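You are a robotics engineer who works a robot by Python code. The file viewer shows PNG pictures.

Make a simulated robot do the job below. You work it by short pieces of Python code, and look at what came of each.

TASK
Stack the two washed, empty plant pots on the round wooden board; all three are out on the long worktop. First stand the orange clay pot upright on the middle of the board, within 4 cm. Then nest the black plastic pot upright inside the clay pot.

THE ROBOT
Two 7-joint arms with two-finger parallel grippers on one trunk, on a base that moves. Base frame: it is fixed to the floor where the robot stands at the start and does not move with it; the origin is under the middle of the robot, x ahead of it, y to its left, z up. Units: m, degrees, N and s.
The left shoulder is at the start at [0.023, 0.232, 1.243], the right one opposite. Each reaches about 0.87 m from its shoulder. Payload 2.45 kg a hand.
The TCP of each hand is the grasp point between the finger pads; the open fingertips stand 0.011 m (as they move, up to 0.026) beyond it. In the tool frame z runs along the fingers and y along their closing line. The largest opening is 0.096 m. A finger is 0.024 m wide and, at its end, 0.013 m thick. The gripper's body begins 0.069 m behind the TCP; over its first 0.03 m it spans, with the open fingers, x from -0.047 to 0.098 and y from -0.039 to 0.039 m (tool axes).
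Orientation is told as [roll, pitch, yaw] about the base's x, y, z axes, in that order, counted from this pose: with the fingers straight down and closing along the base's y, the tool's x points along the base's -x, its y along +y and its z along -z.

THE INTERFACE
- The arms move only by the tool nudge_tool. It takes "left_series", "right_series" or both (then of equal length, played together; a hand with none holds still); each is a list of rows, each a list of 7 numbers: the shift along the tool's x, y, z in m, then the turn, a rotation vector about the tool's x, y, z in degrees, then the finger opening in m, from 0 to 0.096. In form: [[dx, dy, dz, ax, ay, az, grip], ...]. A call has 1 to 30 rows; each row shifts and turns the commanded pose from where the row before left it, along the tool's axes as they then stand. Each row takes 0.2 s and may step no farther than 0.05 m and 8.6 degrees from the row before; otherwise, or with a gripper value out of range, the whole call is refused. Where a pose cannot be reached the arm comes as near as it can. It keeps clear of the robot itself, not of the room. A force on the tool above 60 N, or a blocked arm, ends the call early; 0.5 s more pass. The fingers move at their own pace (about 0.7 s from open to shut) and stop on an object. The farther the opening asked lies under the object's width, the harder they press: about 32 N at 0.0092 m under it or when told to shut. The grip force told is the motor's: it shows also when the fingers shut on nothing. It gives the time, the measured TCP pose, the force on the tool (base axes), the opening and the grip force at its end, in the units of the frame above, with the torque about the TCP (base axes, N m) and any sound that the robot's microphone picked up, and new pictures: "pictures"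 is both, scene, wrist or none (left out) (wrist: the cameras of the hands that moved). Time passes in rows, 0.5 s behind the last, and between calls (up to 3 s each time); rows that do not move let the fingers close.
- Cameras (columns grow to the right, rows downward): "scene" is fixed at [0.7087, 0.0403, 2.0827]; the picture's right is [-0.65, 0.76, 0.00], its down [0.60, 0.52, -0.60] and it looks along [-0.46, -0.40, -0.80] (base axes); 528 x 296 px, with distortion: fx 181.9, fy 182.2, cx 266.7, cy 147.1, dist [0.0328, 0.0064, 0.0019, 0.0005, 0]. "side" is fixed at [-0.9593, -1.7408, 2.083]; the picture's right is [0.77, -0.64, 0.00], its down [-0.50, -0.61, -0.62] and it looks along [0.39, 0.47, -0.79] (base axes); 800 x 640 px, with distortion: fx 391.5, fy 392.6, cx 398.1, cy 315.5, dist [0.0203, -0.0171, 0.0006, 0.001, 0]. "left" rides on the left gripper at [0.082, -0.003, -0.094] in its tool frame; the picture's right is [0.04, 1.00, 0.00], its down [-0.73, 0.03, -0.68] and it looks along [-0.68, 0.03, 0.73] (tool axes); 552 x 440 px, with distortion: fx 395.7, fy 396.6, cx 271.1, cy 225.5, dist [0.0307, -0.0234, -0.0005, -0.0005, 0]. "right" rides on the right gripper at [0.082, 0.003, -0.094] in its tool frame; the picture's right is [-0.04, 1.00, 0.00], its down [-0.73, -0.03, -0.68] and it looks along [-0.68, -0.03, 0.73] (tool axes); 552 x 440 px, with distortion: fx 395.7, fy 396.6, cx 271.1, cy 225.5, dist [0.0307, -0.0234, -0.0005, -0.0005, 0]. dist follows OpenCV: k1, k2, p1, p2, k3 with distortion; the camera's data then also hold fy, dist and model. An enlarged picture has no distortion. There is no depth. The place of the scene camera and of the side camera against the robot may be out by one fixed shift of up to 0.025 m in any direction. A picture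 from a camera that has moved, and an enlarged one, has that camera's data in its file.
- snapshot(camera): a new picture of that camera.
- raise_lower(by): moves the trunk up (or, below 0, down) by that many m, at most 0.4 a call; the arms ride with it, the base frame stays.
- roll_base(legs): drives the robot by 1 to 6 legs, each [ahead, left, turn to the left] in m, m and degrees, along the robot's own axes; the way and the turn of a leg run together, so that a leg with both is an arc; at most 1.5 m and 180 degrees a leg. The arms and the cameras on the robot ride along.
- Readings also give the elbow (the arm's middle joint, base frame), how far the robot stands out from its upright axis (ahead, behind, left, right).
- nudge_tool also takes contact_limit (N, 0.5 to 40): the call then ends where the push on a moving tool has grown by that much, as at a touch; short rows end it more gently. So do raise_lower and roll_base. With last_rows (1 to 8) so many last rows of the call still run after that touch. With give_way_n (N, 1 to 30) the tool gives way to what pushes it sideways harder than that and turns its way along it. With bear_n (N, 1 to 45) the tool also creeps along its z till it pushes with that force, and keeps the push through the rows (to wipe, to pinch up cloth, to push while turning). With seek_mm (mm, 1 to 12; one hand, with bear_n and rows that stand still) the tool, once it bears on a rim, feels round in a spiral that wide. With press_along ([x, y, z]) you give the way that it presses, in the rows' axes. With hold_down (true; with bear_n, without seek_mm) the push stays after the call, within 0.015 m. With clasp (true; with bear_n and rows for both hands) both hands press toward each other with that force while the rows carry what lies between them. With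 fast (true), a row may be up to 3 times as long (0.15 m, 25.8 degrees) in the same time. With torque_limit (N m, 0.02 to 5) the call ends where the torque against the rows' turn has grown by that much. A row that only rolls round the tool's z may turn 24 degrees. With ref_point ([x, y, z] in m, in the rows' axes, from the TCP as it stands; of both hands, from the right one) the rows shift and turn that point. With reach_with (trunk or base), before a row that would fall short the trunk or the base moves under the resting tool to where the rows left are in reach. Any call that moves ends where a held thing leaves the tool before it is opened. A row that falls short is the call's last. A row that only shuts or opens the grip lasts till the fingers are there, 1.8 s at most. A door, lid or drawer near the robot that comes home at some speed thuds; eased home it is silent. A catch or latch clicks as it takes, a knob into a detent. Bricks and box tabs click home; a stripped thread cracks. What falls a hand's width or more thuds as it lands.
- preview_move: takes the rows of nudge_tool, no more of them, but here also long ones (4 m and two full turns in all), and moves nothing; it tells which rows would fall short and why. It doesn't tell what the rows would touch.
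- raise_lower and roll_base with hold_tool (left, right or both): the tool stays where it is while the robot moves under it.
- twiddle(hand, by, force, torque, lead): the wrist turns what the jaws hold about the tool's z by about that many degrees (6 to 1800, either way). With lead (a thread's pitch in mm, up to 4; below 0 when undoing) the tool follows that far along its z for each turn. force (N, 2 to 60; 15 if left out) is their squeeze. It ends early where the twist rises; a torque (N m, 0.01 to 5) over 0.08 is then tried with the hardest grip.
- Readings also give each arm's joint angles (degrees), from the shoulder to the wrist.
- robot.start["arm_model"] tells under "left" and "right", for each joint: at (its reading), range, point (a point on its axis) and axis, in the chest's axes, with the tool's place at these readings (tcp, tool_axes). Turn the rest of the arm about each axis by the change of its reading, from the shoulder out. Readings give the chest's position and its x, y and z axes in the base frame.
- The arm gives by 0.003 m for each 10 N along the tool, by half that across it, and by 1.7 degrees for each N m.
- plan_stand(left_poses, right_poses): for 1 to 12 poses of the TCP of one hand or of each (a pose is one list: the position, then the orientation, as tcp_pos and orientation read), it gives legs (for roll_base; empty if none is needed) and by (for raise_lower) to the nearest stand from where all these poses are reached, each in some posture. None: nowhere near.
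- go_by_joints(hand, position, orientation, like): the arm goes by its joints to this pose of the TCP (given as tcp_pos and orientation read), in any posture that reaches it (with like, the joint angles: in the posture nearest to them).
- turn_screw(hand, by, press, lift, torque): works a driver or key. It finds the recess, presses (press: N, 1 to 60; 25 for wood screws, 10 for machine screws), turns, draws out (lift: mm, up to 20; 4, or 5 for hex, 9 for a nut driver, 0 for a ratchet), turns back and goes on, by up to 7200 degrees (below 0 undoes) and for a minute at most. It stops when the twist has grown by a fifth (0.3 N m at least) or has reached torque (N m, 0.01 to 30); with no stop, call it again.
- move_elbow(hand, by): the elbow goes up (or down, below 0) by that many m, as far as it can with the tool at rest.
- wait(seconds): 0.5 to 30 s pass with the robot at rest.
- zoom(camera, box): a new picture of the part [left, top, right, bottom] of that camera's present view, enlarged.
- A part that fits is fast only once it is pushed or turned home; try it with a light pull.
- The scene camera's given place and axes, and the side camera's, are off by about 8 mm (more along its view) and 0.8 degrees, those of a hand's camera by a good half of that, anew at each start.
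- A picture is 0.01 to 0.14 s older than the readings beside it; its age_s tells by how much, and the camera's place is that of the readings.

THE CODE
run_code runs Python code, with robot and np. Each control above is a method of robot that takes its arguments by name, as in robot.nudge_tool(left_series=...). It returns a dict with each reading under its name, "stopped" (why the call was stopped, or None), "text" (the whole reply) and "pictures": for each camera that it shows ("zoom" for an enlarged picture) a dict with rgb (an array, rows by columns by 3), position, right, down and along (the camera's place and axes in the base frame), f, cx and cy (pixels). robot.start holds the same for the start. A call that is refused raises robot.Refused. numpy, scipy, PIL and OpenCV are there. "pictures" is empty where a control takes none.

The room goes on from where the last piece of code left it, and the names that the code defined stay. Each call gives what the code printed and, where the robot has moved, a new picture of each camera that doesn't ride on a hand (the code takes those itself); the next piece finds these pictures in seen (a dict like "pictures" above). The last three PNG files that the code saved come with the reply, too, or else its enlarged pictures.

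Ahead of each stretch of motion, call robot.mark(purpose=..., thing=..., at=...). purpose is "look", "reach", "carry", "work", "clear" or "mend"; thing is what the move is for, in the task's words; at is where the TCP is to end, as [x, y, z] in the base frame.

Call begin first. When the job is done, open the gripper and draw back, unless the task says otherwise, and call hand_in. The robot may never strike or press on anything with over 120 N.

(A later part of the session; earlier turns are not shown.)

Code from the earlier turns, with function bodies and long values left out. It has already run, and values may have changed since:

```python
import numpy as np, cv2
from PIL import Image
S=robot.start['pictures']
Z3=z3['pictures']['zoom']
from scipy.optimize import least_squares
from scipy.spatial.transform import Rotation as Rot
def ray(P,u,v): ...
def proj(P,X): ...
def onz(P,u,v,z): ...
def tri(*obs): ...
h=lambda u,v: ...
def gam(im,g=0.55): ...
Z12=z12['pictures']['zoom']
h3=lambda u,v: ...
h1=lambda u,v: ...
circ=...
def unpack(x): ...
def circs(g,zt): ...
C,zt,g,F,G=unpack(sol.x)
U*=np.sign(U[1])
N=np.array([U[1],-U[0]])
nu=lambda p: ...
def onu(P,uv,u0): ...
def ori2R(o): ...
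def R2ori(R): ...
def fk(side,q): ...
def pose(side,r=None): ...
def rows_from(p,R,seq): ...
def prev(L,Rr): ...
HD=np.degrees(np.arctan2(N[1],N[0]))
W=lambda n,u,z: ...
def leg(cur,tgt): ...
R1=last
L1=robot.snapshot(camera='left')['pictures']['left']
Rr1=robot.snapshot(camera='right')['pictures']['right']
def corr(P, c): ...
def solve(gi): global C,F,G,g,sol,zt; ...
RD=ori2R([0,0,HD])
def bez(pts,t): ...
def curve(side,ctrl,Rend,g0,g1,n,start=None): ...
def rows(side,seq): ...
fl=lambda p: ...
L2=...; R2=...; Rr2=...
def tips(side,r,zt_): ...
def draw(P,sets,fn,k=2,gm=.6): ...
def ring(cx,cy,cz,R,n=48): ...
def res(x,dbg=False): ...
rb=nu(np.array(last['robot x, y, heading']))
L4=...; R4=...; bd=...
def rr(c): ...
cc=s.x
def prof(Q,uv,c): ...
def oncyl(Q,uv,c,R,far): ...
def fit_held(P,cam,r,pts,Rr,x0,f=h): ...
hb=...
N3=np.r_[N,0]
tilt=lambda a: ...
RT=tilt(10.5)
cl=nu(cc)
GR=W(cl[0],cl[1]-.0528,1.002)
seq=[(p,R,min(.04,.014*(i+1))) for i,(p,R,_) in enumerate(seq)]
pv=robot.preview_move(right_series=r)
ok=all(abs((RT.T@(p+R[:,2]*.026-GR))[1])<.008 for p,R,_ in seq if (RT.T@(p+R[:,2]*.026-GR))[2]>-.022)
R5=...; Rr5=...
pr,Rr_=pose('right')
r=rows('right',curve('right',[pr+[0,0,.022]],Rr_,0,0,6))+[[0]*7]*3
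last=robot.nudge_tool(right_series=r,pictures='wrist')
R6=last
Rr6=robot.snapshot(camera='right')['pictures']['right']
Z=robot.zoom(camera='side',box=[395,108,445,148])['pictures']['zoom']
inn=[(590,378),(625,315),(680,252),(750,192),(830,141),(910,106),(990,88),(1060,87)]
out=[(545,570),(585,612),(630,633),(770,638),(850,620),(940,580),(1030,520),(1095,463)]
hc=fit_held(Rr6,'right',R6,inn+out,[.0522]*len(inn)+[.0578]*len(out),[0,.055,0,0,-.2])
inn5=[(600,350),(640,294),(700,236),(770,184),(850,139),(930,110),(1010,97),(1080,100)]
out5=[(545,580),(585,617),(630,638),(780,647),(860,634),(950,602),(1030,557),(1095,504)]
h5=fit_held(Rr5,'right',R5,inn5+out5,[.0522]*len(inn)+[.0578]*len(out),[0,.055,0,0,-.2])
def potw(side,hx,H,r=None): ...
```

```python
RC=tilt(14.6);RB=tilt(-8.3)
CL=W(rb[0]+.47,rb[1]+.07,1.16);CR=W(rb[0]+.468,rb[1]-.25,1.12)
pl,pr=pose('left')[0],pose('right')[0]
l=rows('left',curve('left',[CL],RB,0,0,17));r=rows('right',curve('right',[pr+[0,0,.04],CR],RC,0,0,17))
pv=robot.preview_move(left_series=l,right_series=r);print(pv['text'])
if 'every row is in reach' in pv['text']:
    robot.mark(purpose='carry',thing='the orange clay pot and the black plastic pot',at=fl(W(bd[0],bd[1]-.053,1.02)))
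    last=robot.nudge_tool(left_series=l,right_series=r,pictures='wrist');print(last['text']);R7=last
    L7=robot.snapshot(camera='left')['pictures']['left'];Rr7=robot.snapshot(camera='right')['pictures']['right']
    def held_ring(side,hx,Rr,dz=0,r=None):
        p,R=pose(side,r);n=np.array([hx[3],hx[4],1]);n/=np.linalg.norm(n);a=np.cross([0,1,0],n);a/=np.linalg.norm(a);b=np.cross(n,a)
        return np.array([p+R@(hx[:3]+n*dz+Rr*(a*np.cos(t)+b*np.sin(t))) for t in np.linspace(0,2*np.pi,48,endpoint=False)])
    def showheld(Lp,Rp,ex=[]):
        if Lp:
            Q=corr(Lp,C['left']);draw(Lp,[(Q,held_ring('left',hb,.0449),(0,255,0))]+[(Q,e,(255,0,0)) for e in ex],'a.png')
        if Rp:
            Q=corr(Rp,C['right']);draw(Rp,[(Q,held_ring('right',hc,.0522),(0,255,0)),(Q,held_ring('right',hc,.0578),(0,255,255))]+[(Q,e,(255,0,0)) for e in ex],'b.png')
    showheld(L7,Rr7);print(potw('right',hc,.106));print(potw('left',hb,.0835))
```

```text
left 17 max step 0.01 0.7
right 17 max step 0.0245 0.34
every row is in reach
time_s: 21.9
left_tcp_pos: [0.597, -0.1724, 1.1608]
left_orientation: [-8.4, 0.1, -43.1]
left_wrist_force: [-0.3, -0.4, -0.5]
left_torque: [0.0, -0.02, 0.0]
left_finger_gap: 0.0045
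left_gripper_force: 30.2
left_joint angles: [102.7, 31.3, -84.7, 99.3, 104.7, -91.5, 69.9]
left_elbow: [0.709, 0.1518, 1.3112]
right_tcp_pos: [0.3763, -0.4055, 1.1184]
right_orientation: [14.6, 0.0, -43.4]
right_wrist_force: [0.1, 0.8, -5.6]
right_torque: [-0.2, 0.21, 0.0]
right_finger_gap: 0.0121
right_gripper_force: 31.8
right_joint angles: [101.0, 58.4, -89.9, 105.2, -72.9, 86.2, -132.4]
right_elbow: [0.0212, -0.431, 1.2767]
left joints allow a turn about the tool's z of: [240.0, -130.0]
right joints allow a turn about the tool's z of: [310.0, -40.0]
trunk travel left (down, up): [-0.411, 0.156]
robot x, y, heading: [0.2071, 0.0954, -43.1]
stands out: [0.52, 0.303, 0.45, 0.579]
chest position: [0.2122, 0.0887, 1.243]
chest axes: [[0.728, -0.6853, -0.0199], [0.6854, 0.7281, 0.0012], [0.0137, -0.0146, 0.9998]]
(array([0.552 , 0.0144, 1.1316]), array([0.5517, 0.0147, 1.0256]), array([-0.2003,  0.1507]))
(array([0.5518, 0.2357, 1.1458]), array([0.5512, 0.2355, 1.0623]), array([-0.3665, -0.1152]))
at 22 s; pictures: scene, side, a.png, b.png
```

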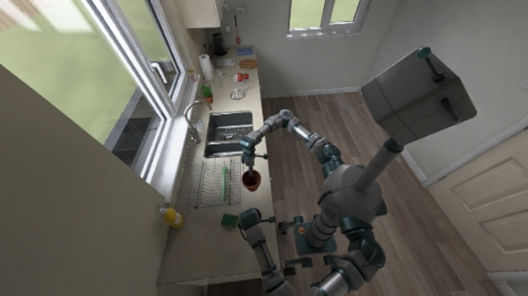

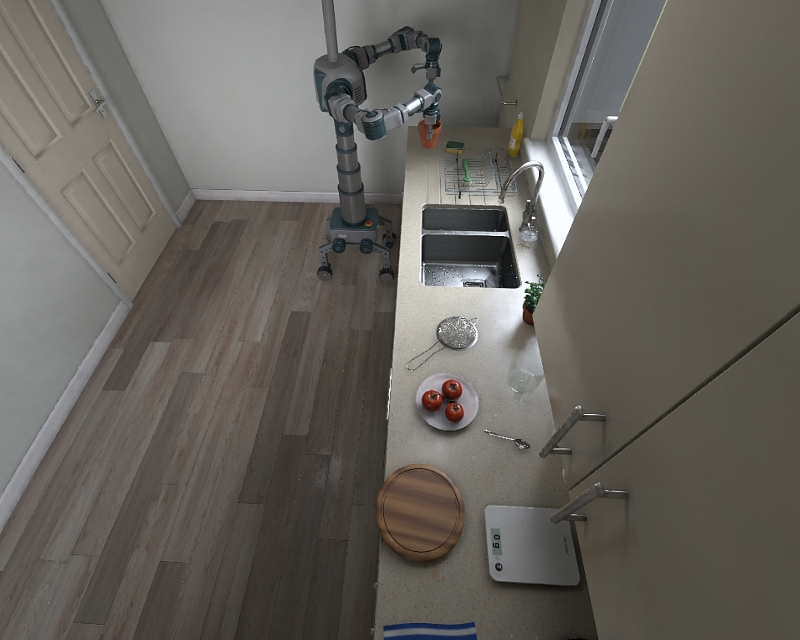

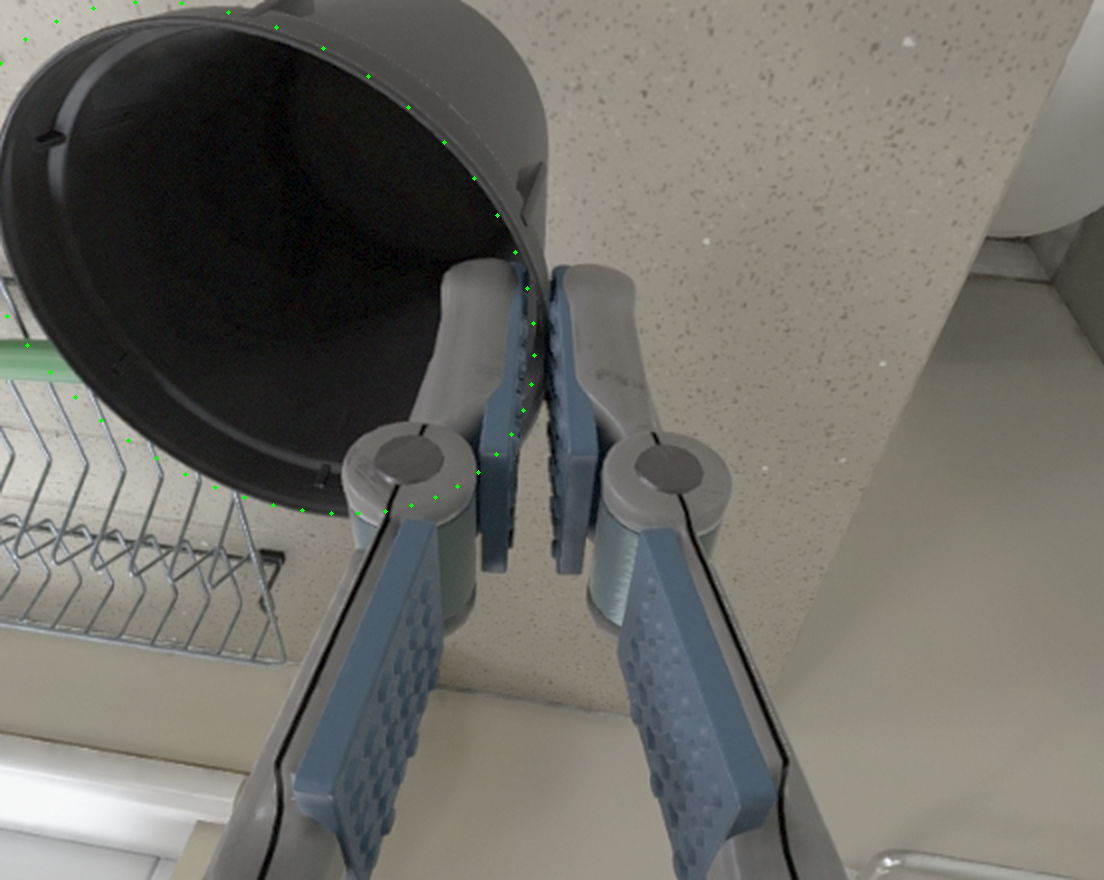

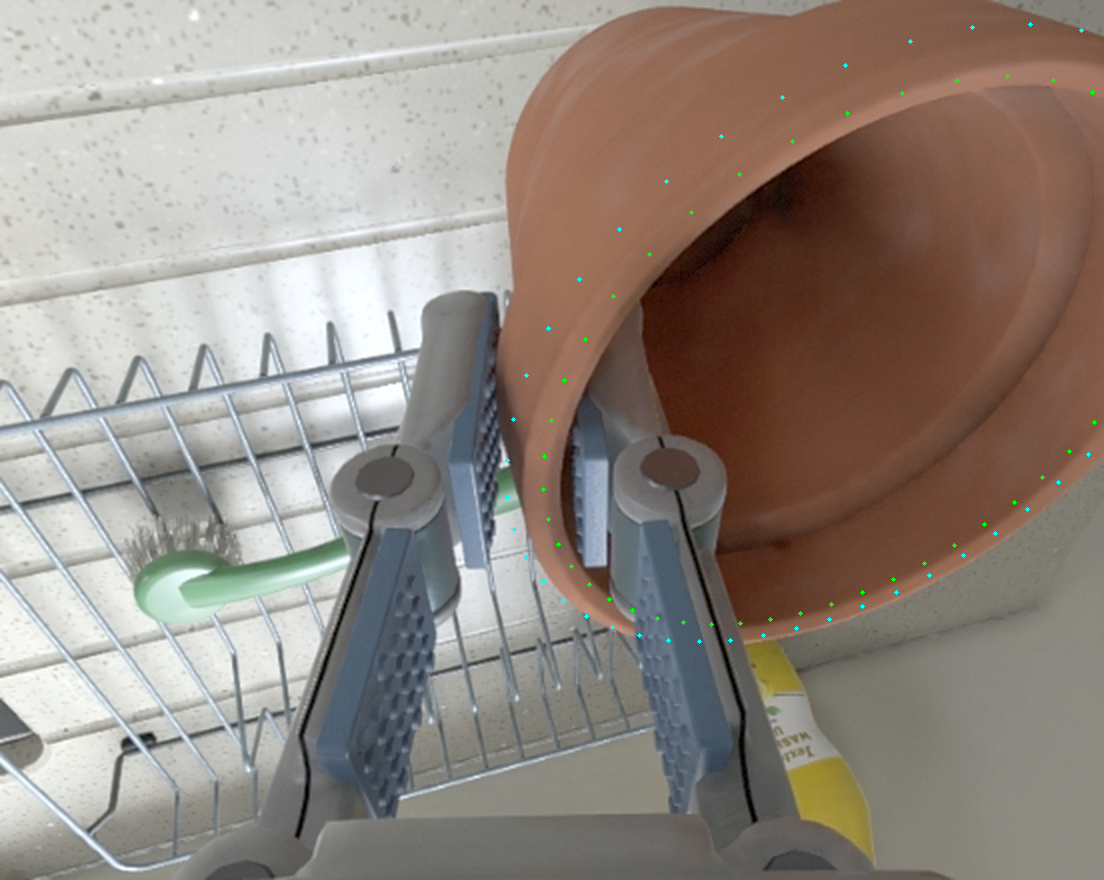

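```python
MT={}
for s_ in('left','right'):
    p,R=pose(s_,robot.start);P=S[s_];A=np.stack([P['right'],P['down'],P['along']],1)
    MT[s_]=(R.T@(P['position']-p),R.T@A);print(MT[s_][0])
def tcp_of(P,s_):
    A=np.stack([P['right'],P['down'],P['along']],1);R=A@MT[s_][1].T;return P['position']-R@MT[s_][0],R
for nm,P,s_,r_ in(('L1',L1,'left',R1),('R1',Rr1,'right',R1),('L2',L2,'left',R2),('R2',Rr2,'right',R2),('L4',L4,'left',R4),('R5',Rr5,'right',R5),('R6',Rr6,'right',R6),('L7',L7,'left',R7),('R7',Rr7,'right',R7),('L7own',R7['pictures']['left'],'left',R7),('R7own',R7['pictures']['right'],'right',R7)):
    p,R=tcp_of(P,s_);print(nm,nu(p-pose(s_,r_)[0]),R2ori(R).round(2))
o=robot.snapshot(camera='right');print(o['text']);print(nu(tcp_of(o['pictures']['right'],'right')[0]),nu(pose('right')[0]))
Image.fromarray(np.hstack([gam(((L7['rgb'].astype(int)+L4['rgb'])//2)),gam((Rr7['rgb'].astype(int)+Rr6['rgb'])//2)])).save('a.png')
```

```text
[ 0.0812 -0.0031 -0.092 ]
[ 0.0815  0.0039 -0.0941]
L1 [-0.0009  0.0009 -0.0002] [  0.17   0.06 -43.37]
R1 [-0.0019 -0.0011 -0.0006] [  0.11   0.17 -43.34]
L2 [ 0.0001 -0.0011  0.0009] [  0.19   0.1  -43.18]
R2 [-0.0011 -0.0017 -0.0006] [ -0.3    0.12 -43.  ]
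L4 [-0.0019 -0.002   0.0013] [  0.42  -0.04 -42.69]
R5 [-0.0015  0.0002 -0.0004] [ 11.28  -0.   -42.96]
R6 [-0.0021 -0.0015 -0.0008] [ 10.27  -0.04 -43.13]
L7 [-0.0001  0.0005  0.0004] [ -8.23   0.   -43.18]
R7 [-0.001   0.001   0.0002] [ 14.43   0.09 -43.39]
L7own [-0.0001  0.0005  0.0004] [ -8.23   0.   -43.18]
R7own [-0.001   0.001   0.0002] [ 14.43   0.09 -43.39]
taken
[ 0.5508 -0.0382  1.1186] [ 0.5518 -0.0391  1.1184]
at 22 s; pictures: a.png
```

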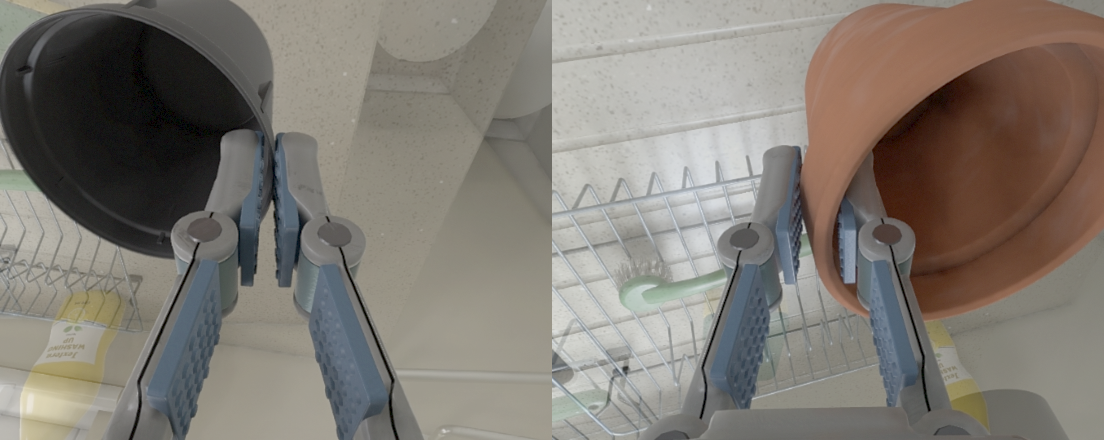

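```python
MT['left']=(np.array([.082,-.003,-.0937]),MT['left'][1]);MT['right']=(np.array([.082,.003,-.0937]),MT['right'][1])
lg=leg(np.array(last['robot x, y, heading']),W(.067,-1.47,HD));print(lg)
half=[v/2 for v in lg]
robot.mark(purpose='carry',thing='the orange clay pot and the black plastic pot',at=fl(W(bd[0],bd[1]-.053,1.02)))
last=robot.roll_base(legs=[half,half]);print(last['text']);R8=last
L8=robot.snapshot(camera='left')['pictures']['left'];Rr8=robot.snapshot(camera='right')['pictures']['right']
gr=ring(*circs(g,zt)['groove'])
draw(L8,[(corr(L8,C['left']),gr,(0,255,0))],'a.png');draw(Rr8,[(corr(Rr8,C['right']),gr,(0,255,0))],'b.png')
Z18=robot.zoom(camera='side',box=[300,400,550,600])['pictures']['zoom'];_=draw(Z18,[],'c.png')
print(nu(np.array(last['robot x, y, heading'])),potw('right',hc,.106),bd)
```

```text
[-0.01882889308104863, -1.681138738930853, 0.018515105818714517]
time_s: 30.6
left_tcp_pos: [-0.575, -1.3714, 1.1591]
left_orientation: [-8.5, 0.2, -43.5]
left_wrist_force: [0.4, -0.6, -1.6]
left_torque: [0.01, -0.03, -0.03]
left_finger_gap: 0.0045
left_gripper_force: 29.8
left_joint angles: [102.6, 31.7, -84.7, 99.5, 104.7, -91.5, 69.7]
left_elbow: [-0.464, -1.0453, 1.3095]
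right_tcp_pos: [-0.7962, -1.6028, 1.119]
right_orientation: [14.8, 0.0, -43.8]
right_wrist_force: [0.2, -0.3, -5.2]
right_torque: [-0.21, 0.2, 0.07]
right_finger_gap: 0.0121
right_gripper_force: 32.2
right_joint angles: [101.0, 58.2, -89.8, 105.0, -72.8, 86.0, -132.3]
right_elbow: [-1.1514, -1.6247, 1.2798]
trunk travel left (down, up): [-0.411, 0.156]
robot x, y, heading: [-0.9633, -1.1009, -43.7]
stands out: [0.521, 0.303, 0.452, 0.578]
chest position: [-0.9593, -1.1077, 1.2433]
chest axes: [[0.723, -0.6905, -0.0201], [0.6907, 0.7232, 0.0011], [0.0138, -0.0147, 0.9998]]
[  0.0484  -1.462  -43.7   ] (array([ 0.5138, -1.661 ,  1.1324]), array([ 0.5135, -1.6604,  1.0264]), array([-0.1967,  0.3521])) [ 0.5329 -1.6674]
at 31 s; pictures: scene, side, a.png, b.png, c.png
```

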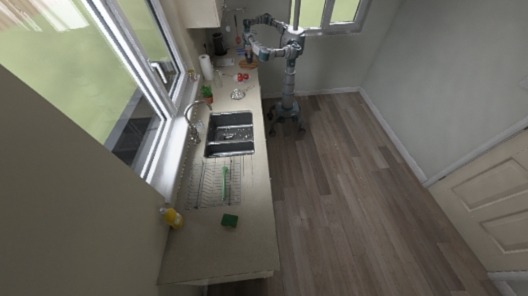

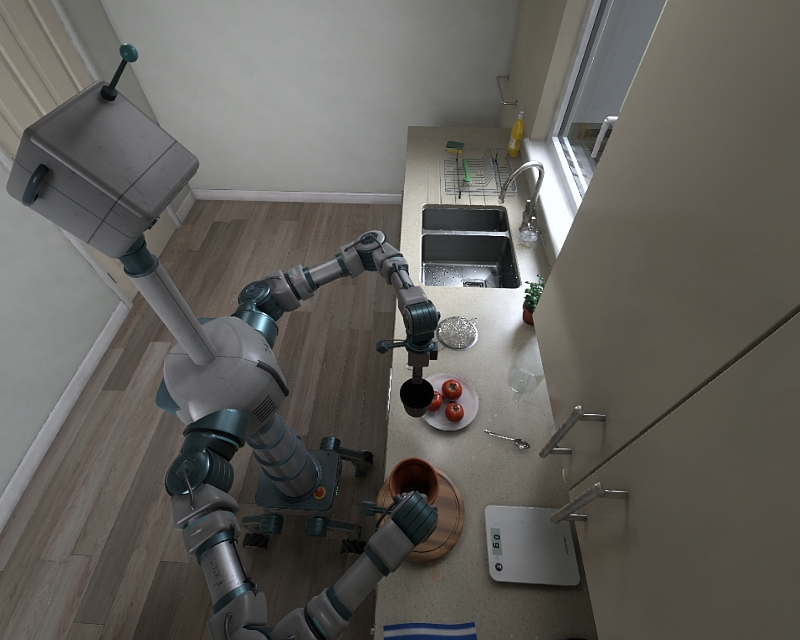

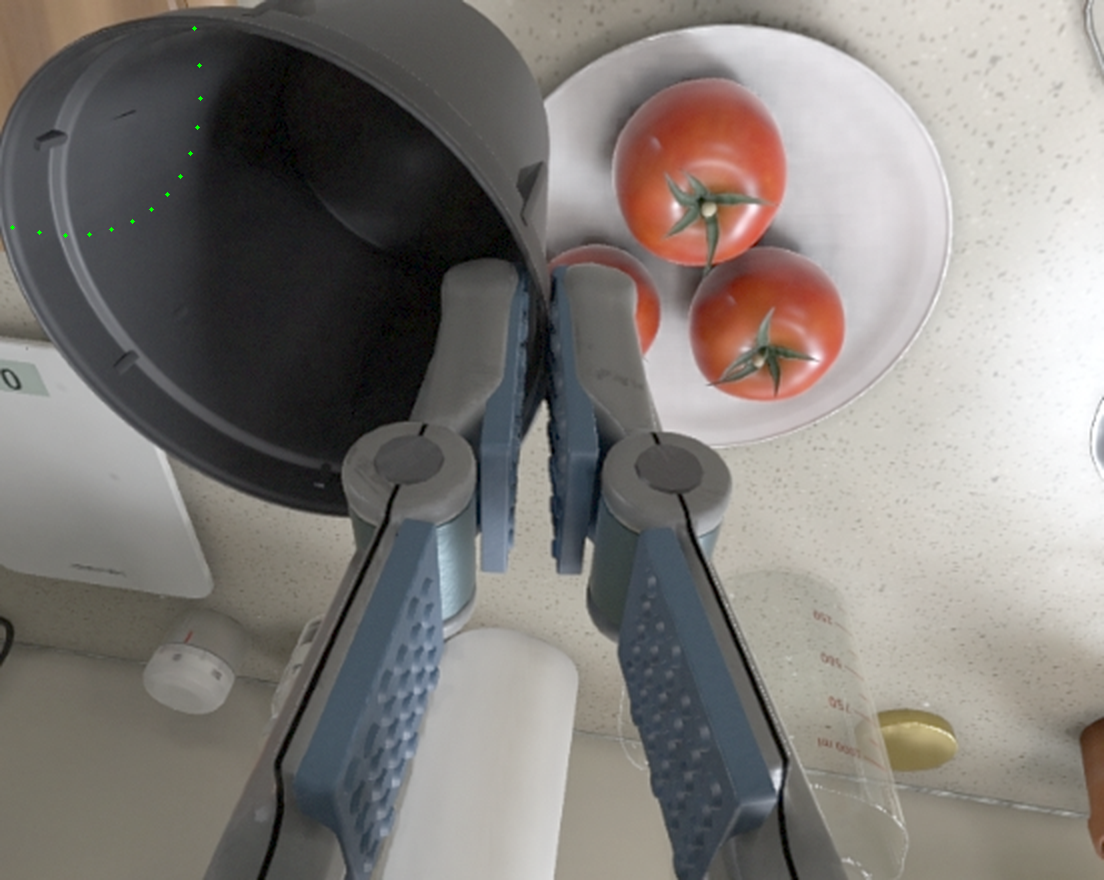

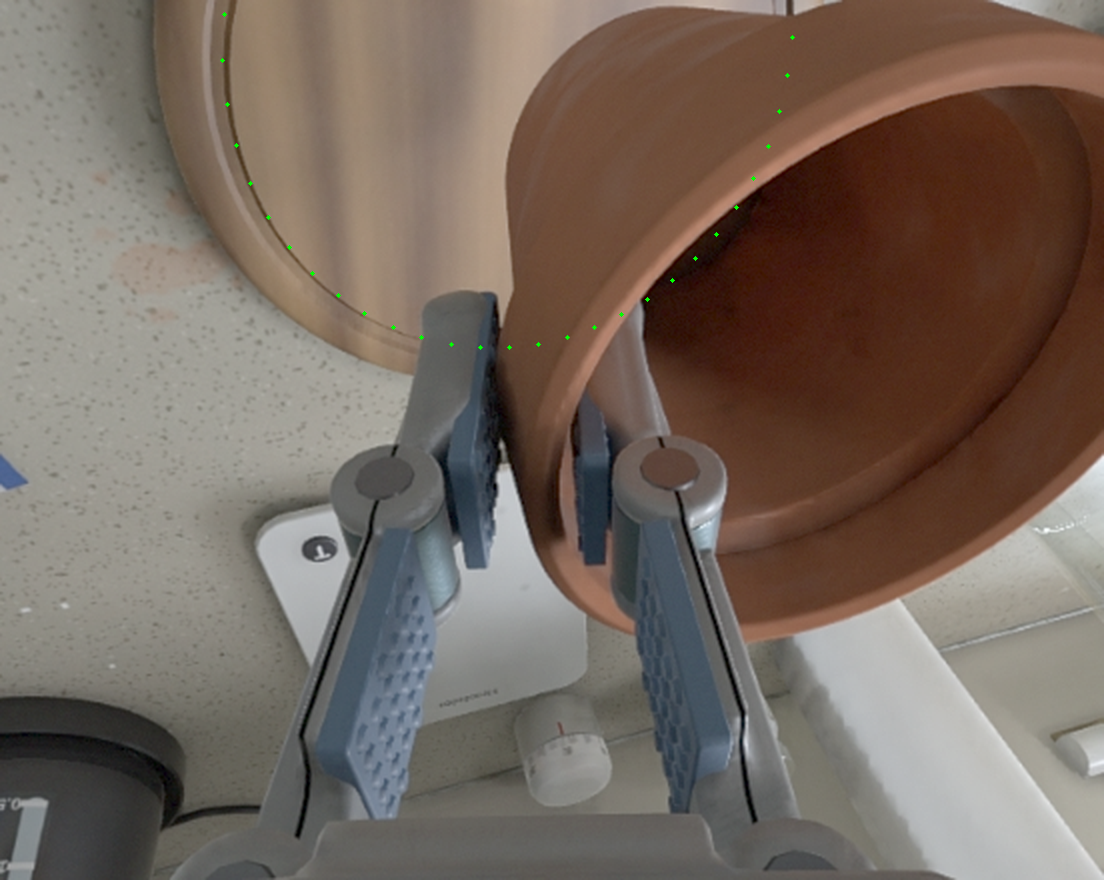

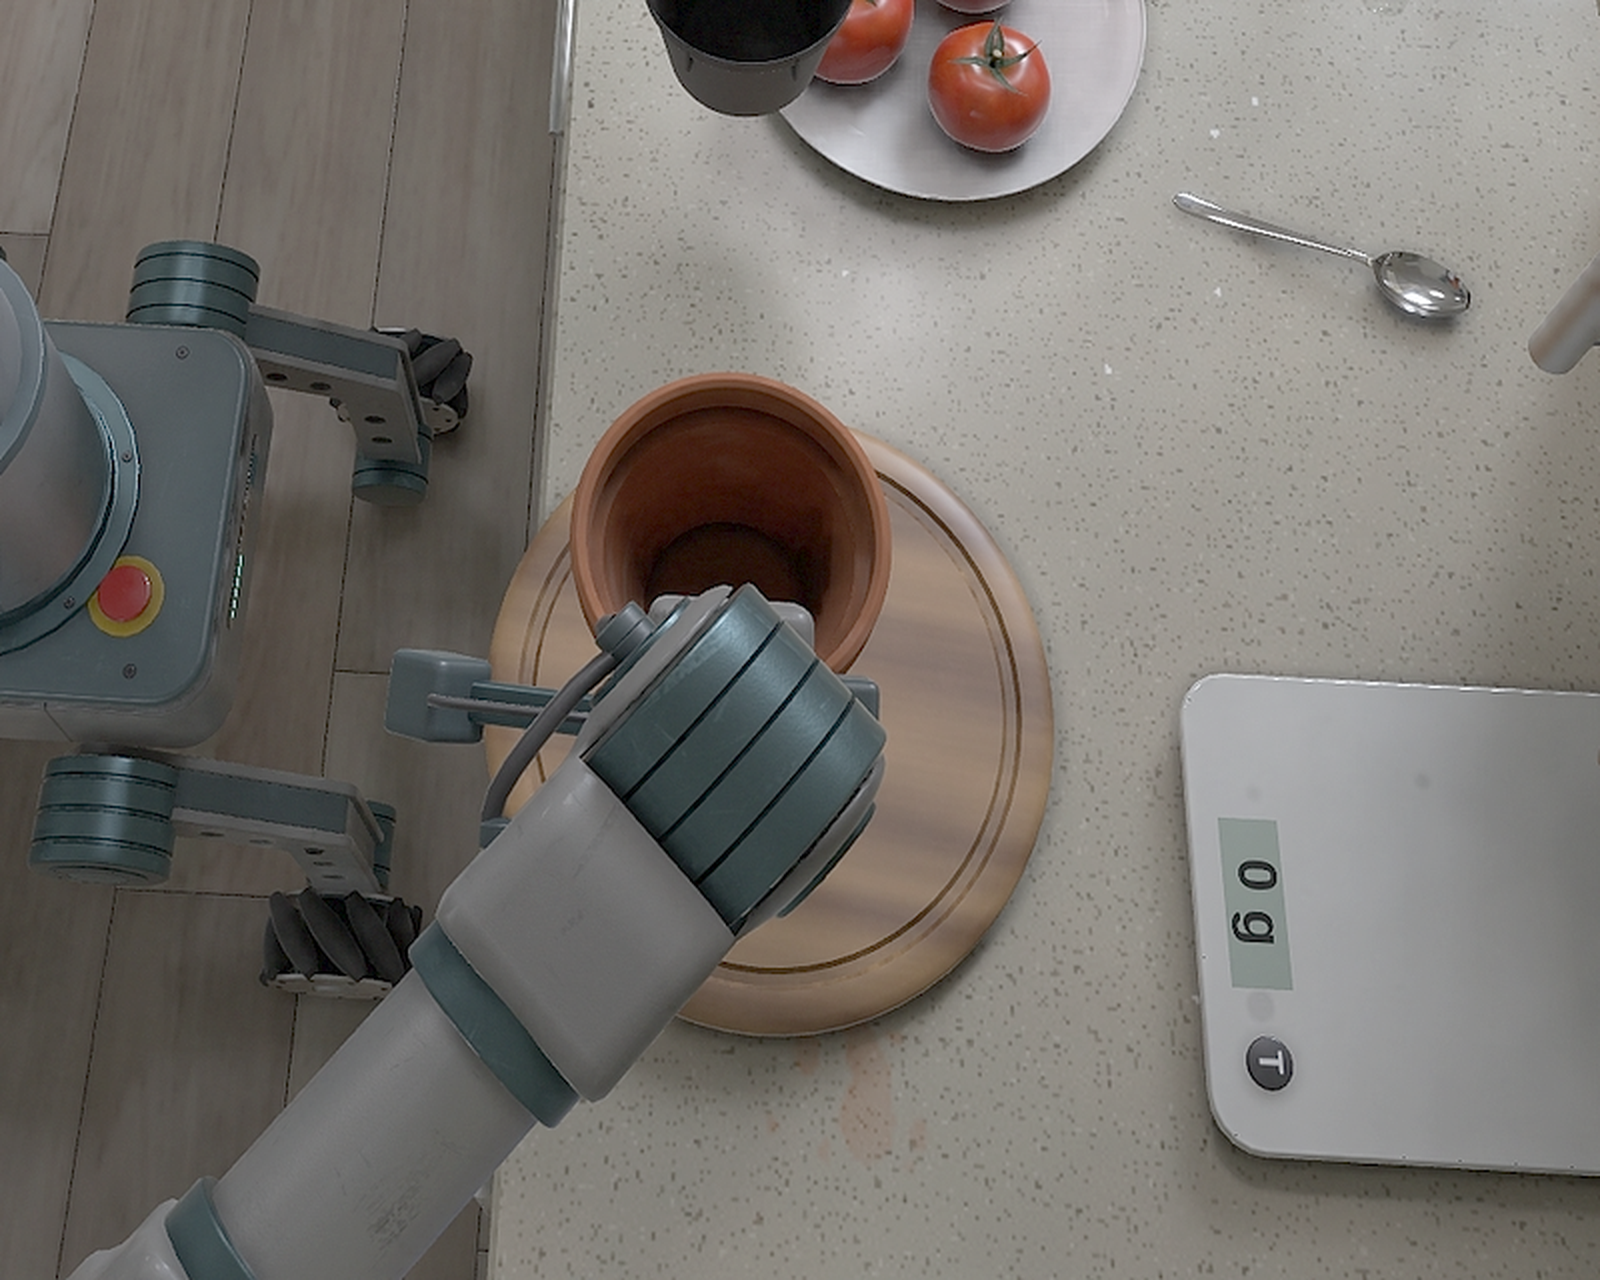

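```python
def fit_held(P,cam,pts,Rr,x0,f=h):
    Q=corr(P,C[cam]);p,R=tcp_of(P,cam);rs=[ray(Q,*f(*q)) for q in pts];rs=[(R.T@(o-p),R.T@d) for o,d in rs]
    Rr=np.broadcast_to(Rr,len(pts))
    def e(x):
        n=np.array([x[3],x[4],1]);n/=np.linalg.norm(n)
        return [np.linalg.norm(o+d*((x[:3]-o)@n)/(d@n)-x[:3])-Ri for (o,d),Ri in zip(rs,Rr)]
    s=least_squares(e,x0);print(s.x,np.degrees(np.arctan(s.x[3:])),np.abs(s.fun*1000).max().round(1));return s.x
hc=fit_held(Rr8,'right',inn+out,[.0522]*len(inn)+[.0578]*len(out),hc)
bp=[(0,128),(45,62),(110,28),(190,18),(280,33),(360,72),(440,130),(500,200),(535,270),(12,285),(62,365),(132,432),(222,485),(330,515)]
hb=fit_held(L8,'left',bp,.0449,hb)
def pose(side,r=None):
    if r is not None:return np.array(r[side+'_tcp_pos'],float),ori2R(r[side+'_orientation'])
    return tcp_of(robot.snapshot(camera=side)['pictures'][side],side)
# board height and centre from the groove in three cameras
ob=[(corr(Z3,C['side']),h1,circ['groove']['Z3']),(corr(Z12,C['scene']),h3,[(672,305),(1047,287),(860,390)]),(corr(Rr8,C['right']),h,[(232,10),(227,70),(234,135),(262,210),(325,287),(400,333),(790,6)])]
s=least_squares(lambda x:np.concatenate([[np.hypot(*(onz(Q,*f(*p),x[2])[:2]-x[:2]))-x[3] for p in ps] for Q,f,ps in ob]),[g[11],g[12],.927,.102]);print(nu(s.x),np.round(s.fun*1000,1))
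BC=s.x[:3].copy()
nrm=lambda hx:np.array([hx[3],hx[4],1])/np.linalg.norm([hx[3],hx[4],1])
pr,Rr_=pose('right');print(potw('right',hc,.106))
def level(R,hx):
    a=R@nrm(hx);v=np.cross(a,[0,0,-1]);return Rot.from_rotvec(v).as_matrix()@R
RC=level(Rr_,hc)
off=RC@(hc[:3]+nrm(hc)*.106)
PC=np.r_[BC[:2],max(BC[2],.927)]-off;print(nu(PC),nu(pr))
r=rows('right',curve('right',[PC+[0,0,.06],PC+[0,0,.01]],RC,0,0,8))
pv=robot.preview_move(right_series=r);print(pv['text'])
if 'every row is in reach' in pv['text'] and .92<BC[2]<.936:
    robot.mark(purpose='carry',thing='the orange clay pot',at=fl(PC))
    last=robot.nudge_tool(right_series=r);print(last['stopped'],last['right_tcp_pos'],last['right_wrist_force'])
    if not last['stopped'] and last['right_wrist_force'][2]<-3:
        d=RC.T@[0,0,-.002]
        last=robot.nudge_tool(right_series=[[*fl(d),0,0,0,0]]*9,contact_limit=3.5);print(last['text'])
    Rr9=robot.snapshot(camera='right')['pictures']['right'];draw(Rr9,[(corr(Rr9,C['right']),gr,(0,255,0))],'a.png')
    Z=robot.zoom(camera='scene',box=[228,48,268,72])['pictures']['zoom'];_=draw(Z,[],'b.png')
    print(potw('right',hc,.106))
```

```text
[-0.0014  0.0558  0.0006  0.0041 -0.2552] [  0.2329 -14.3174] 0.7
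[ 0.0008 -0.0414  0.0215  0.0055  0.1479] [0.3145 8.4118] 0.2
[ 0.5331 -1.6676  0.9284  0.1017] [ 1.2  0.6  0.3 -0.4 -0.4 -1.1  1.5  0.   0.7  0.7 -0.1 -1.7 -1.  -0.2
  0.4  0.2  0.5 -1. ]
(array([ 0.5152, -1.6603,  1.1332]), array([ 0.5148, -1.6593,  1.0272]), array([-0.2322,  0.4949]))
[ 0.531  -1.7218  1.0211] [ 0.513  -1.7143  1.1194]
right 8 max step 0.0153 0.09
every row is in reach
None [-0.7916, -1.6218, 1.0305] [0.0, 0.4, -5.6]
time_s: 34.6
left_tcp_pos: [-0.5773, -1.3729, 1.1614]
left_orientation: [-8.3, 0.1, -43.5]
left_wrist_force: [-0.8, 0.0, 0.3]
left_torque: [0.04, 0.0, 0.04]
left_finger_gap: 0.0045
left_gripper_force: 30.5
left_joint angles: [102.7, 31.2, -84.8, 99.3, 104.7, -91.5, 69.9]
left_elbow: [-0.4637, -1.05, 1.3099]
right_tcp_pos: [-0.7919, -1.6225, 1.0202]
right_orientation: [14.6, -0.1, -43.9]
right_wrist_force: [-0.1, -0.1, -4.1]
right_torque: [-0.1, 0.18, -0.02]
right_finger_gap: 0.0121
right_gripper_force: 32.3
right_joint angles: [90.4, 57.8, -92.7, 102.0, -80.5, 76.7, -137.1]
right_elbow: [-1.148, -1.6282, 1.2406]
right joints allow a turn about the tool's z of: [310.0, -30.0]
trunk travel left (down, up): [-0.411, 0.156]
robot x, y, heading: [-0.9635, -1.1011, -43.7]
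stands out: [0.538, 0.303, 0.449, 0.578]
chest position: [-0.9603, -1.1102, 1.2422]
chest axes: [[0.7231, -0.6905, -0.0199], [0.6906, 0.7232, 0.0015], [0.0133, -0.0148, 0.9998]]
stopped in row 8 (right hand): the force on the tool changed by as much as was asked; the commanded pose now lies on the row's line, as far along as the tool got
(array([ 0.5319, -1.6718,  1.0335]), array([ 0.5317, -1.6713,  0.9275]), array([-0.1049,  0.2662]))
at 35 s; pictures: scene, side, a.png, b.png
```

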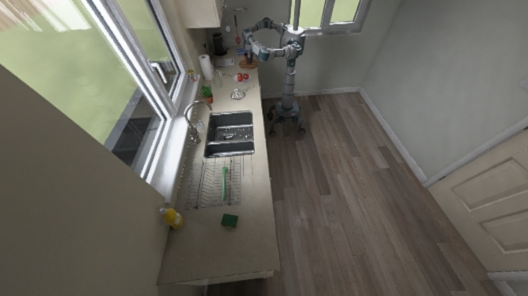

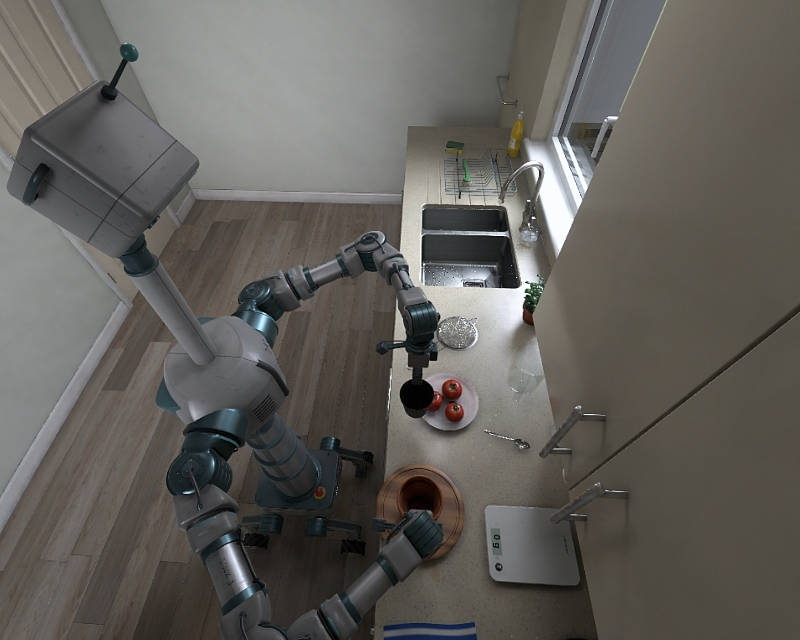

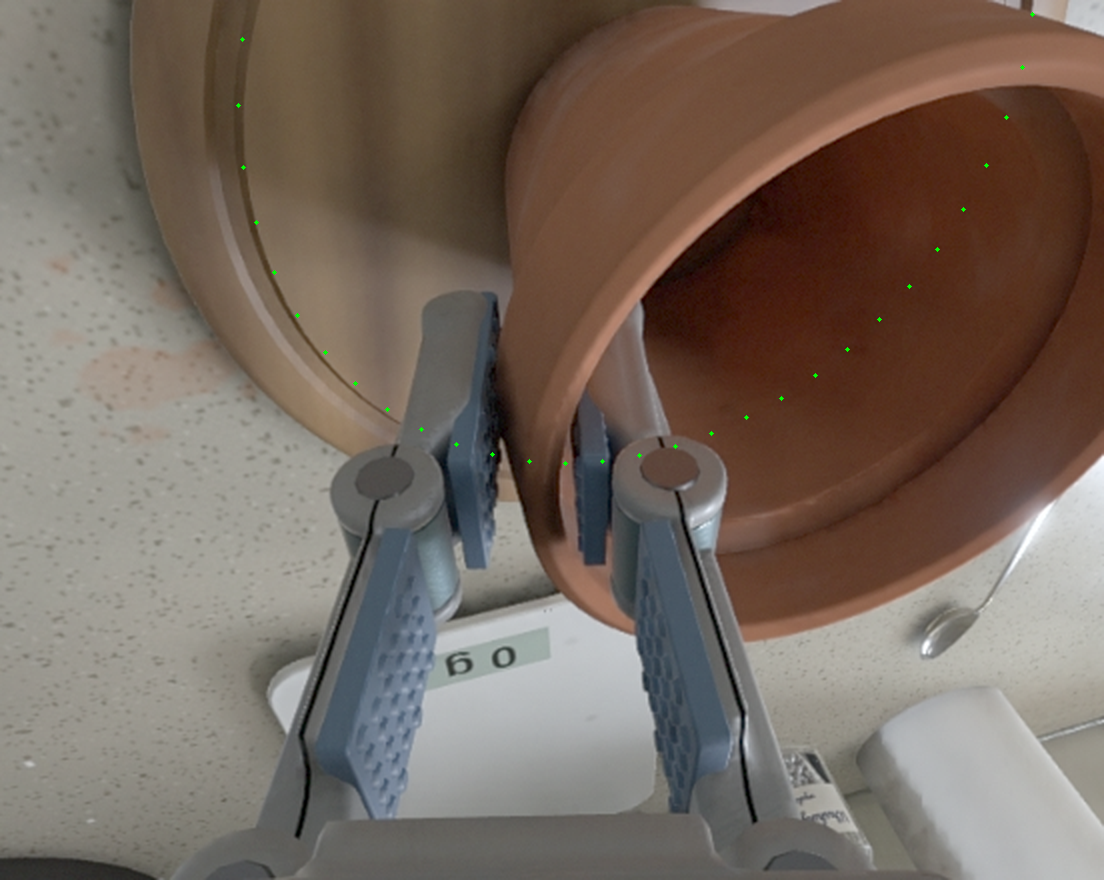

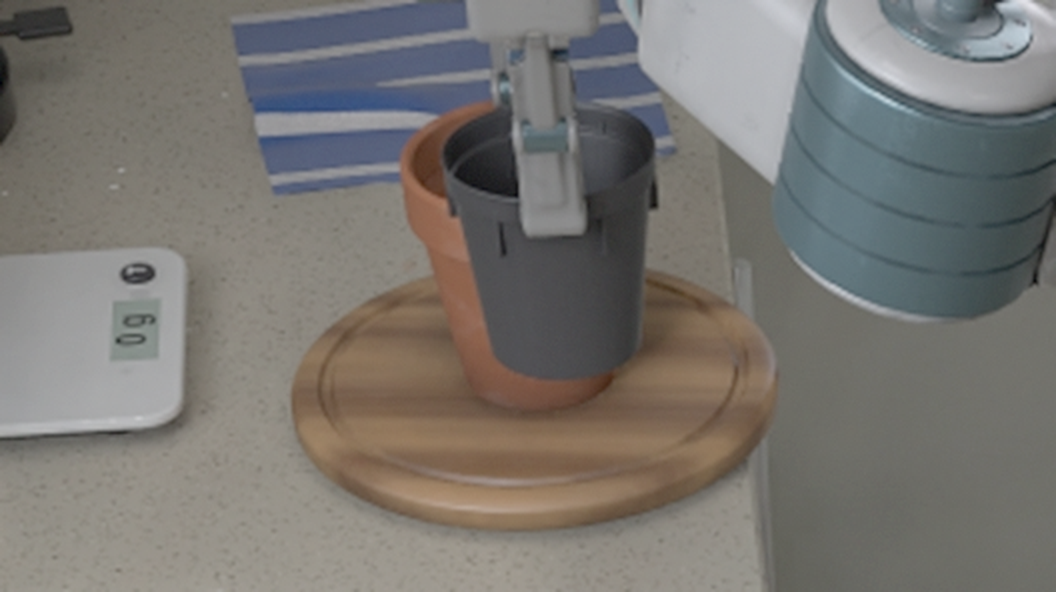

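```python
pr,Rr_=pose('right');p1=pr-[0,0,.001];zt_=Rr_[:,2]
AW=W(.48,-1.815,1.115)
seq=[(p1,Rr_,.0),(p1,Rr_,.02),(p1,Rr_,.038),(p1,Rr_,.038)]+curve('right',[p1-zt_*.06,p1-zt_*.09,p1-zt_*.1,AW],Rr_,.038,.038,10,start=(p1,Rr_))
for p,R,_ in seq[4:]:print(Rr_.T@(p-pr))
r=rows('right',seq)
pv=robot.preview_move(right_series=r);print(pv['text'])
if 'every row is in reach' in pv['text']:
    robot.mark(purpose='clear',thing='the orange clay pot',at=fl(AW))
    last=robot.nudge_tool(right_series=r,pictures='wrist');print(last['text'])
    Rr10=robot.snapshot(camera='right')['pictures']['right'];L10=robot.snapshot(camera='left')['pictures']['left']
    c2=W(.5319,-1.6715,1.0335)
    rg=lambda Q:[(Q,ring(*c2,.0522),(0,255,0)),(Q,ring(*c2,.0578),(0,255,255))]
    draw(Rr10,rg(corr(Rr10,C['right'])),'a.png')
    Z19=robot.zoom(camera='side',box=[340,365,500,565])['pictures']['zoom'];Q=corr(Z19,C['side']);_=draw(Z19,rg(Q)+[(Q,held_ring('left',hb,.0449),(0,255,0))],'b.png')
```

```text
[ 0.     -0.0003 -0.0075]
[ 0.     -0.0003 -0.021 ]
[ 0.0001 -0.0003 -0.0389]
[ 0.0005 -0.001  -0.0598]
[ 0.0035 -0.0048 -0.0817]
[ 0.013  -0.017  -0.0976]
[ 0.0249 -0.0323 -0.1054]
[ 0.0354 -0.0458 -0.11  ]
[ 0.0435 -0.0563 -0.113 ]
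[ 0.0486 -0.0628 -0.1147]
right 14 max step 0.0225 0.0
every row is in reach
time_s: 38.9
left_tcp_pos: [-0.5773, -1.3726, 1.1615]
left_orientation: [-8.3, 0.0, -43.5]
left_wrist_force: [0.0, 0.0, -0.6]
left_torque: [0.0, -0.03, 0.0]
left_finger_gap: 0.0045
left_gripper_force: 29.5
left_joint angles: [102.7, 31.3, -84.8, 99.2, 104.7, -91.5, 69.8]
left_elbow: [-0.4637, -1.05, 1.3099]
right_tcp_pos: [-0.887, -1.6528, 1.1157]
right_orientation: [14.3, -0.2, -43.9]
right_wrist_force: [0.0, 0.1, 0.0]
right_torque: [0.02, -0.04, -0.02]
right_finger_gap: 0.0385
right_gripper_force: 0.1
right_joint angles: [97.6, 71.6, -85.5, 106.3, -73.5, 91.1, -143.4]
right_elbow: [-1.2283, -1.6086, 1.2616]
right joints allow a turn about the tool's z of: [320.0, -20.0]
trunk travel left (down, up): [-0.411, 0.156]
robot x, y, heading: [-0.9635, -1.1011, -43.7]
stands out: [0.516, 0.303, 0.449, 0.619]
chest position: [-0.9593, -1.1079, 1.2427]
chest axes: [[0.7231, -0.6905, -0.0192], [0.6907, 0.7232, 0.0017], [0.0127, -0.0145, 0.9998]]
at 39 s; pictures: scene, side, a.png, b.png
```

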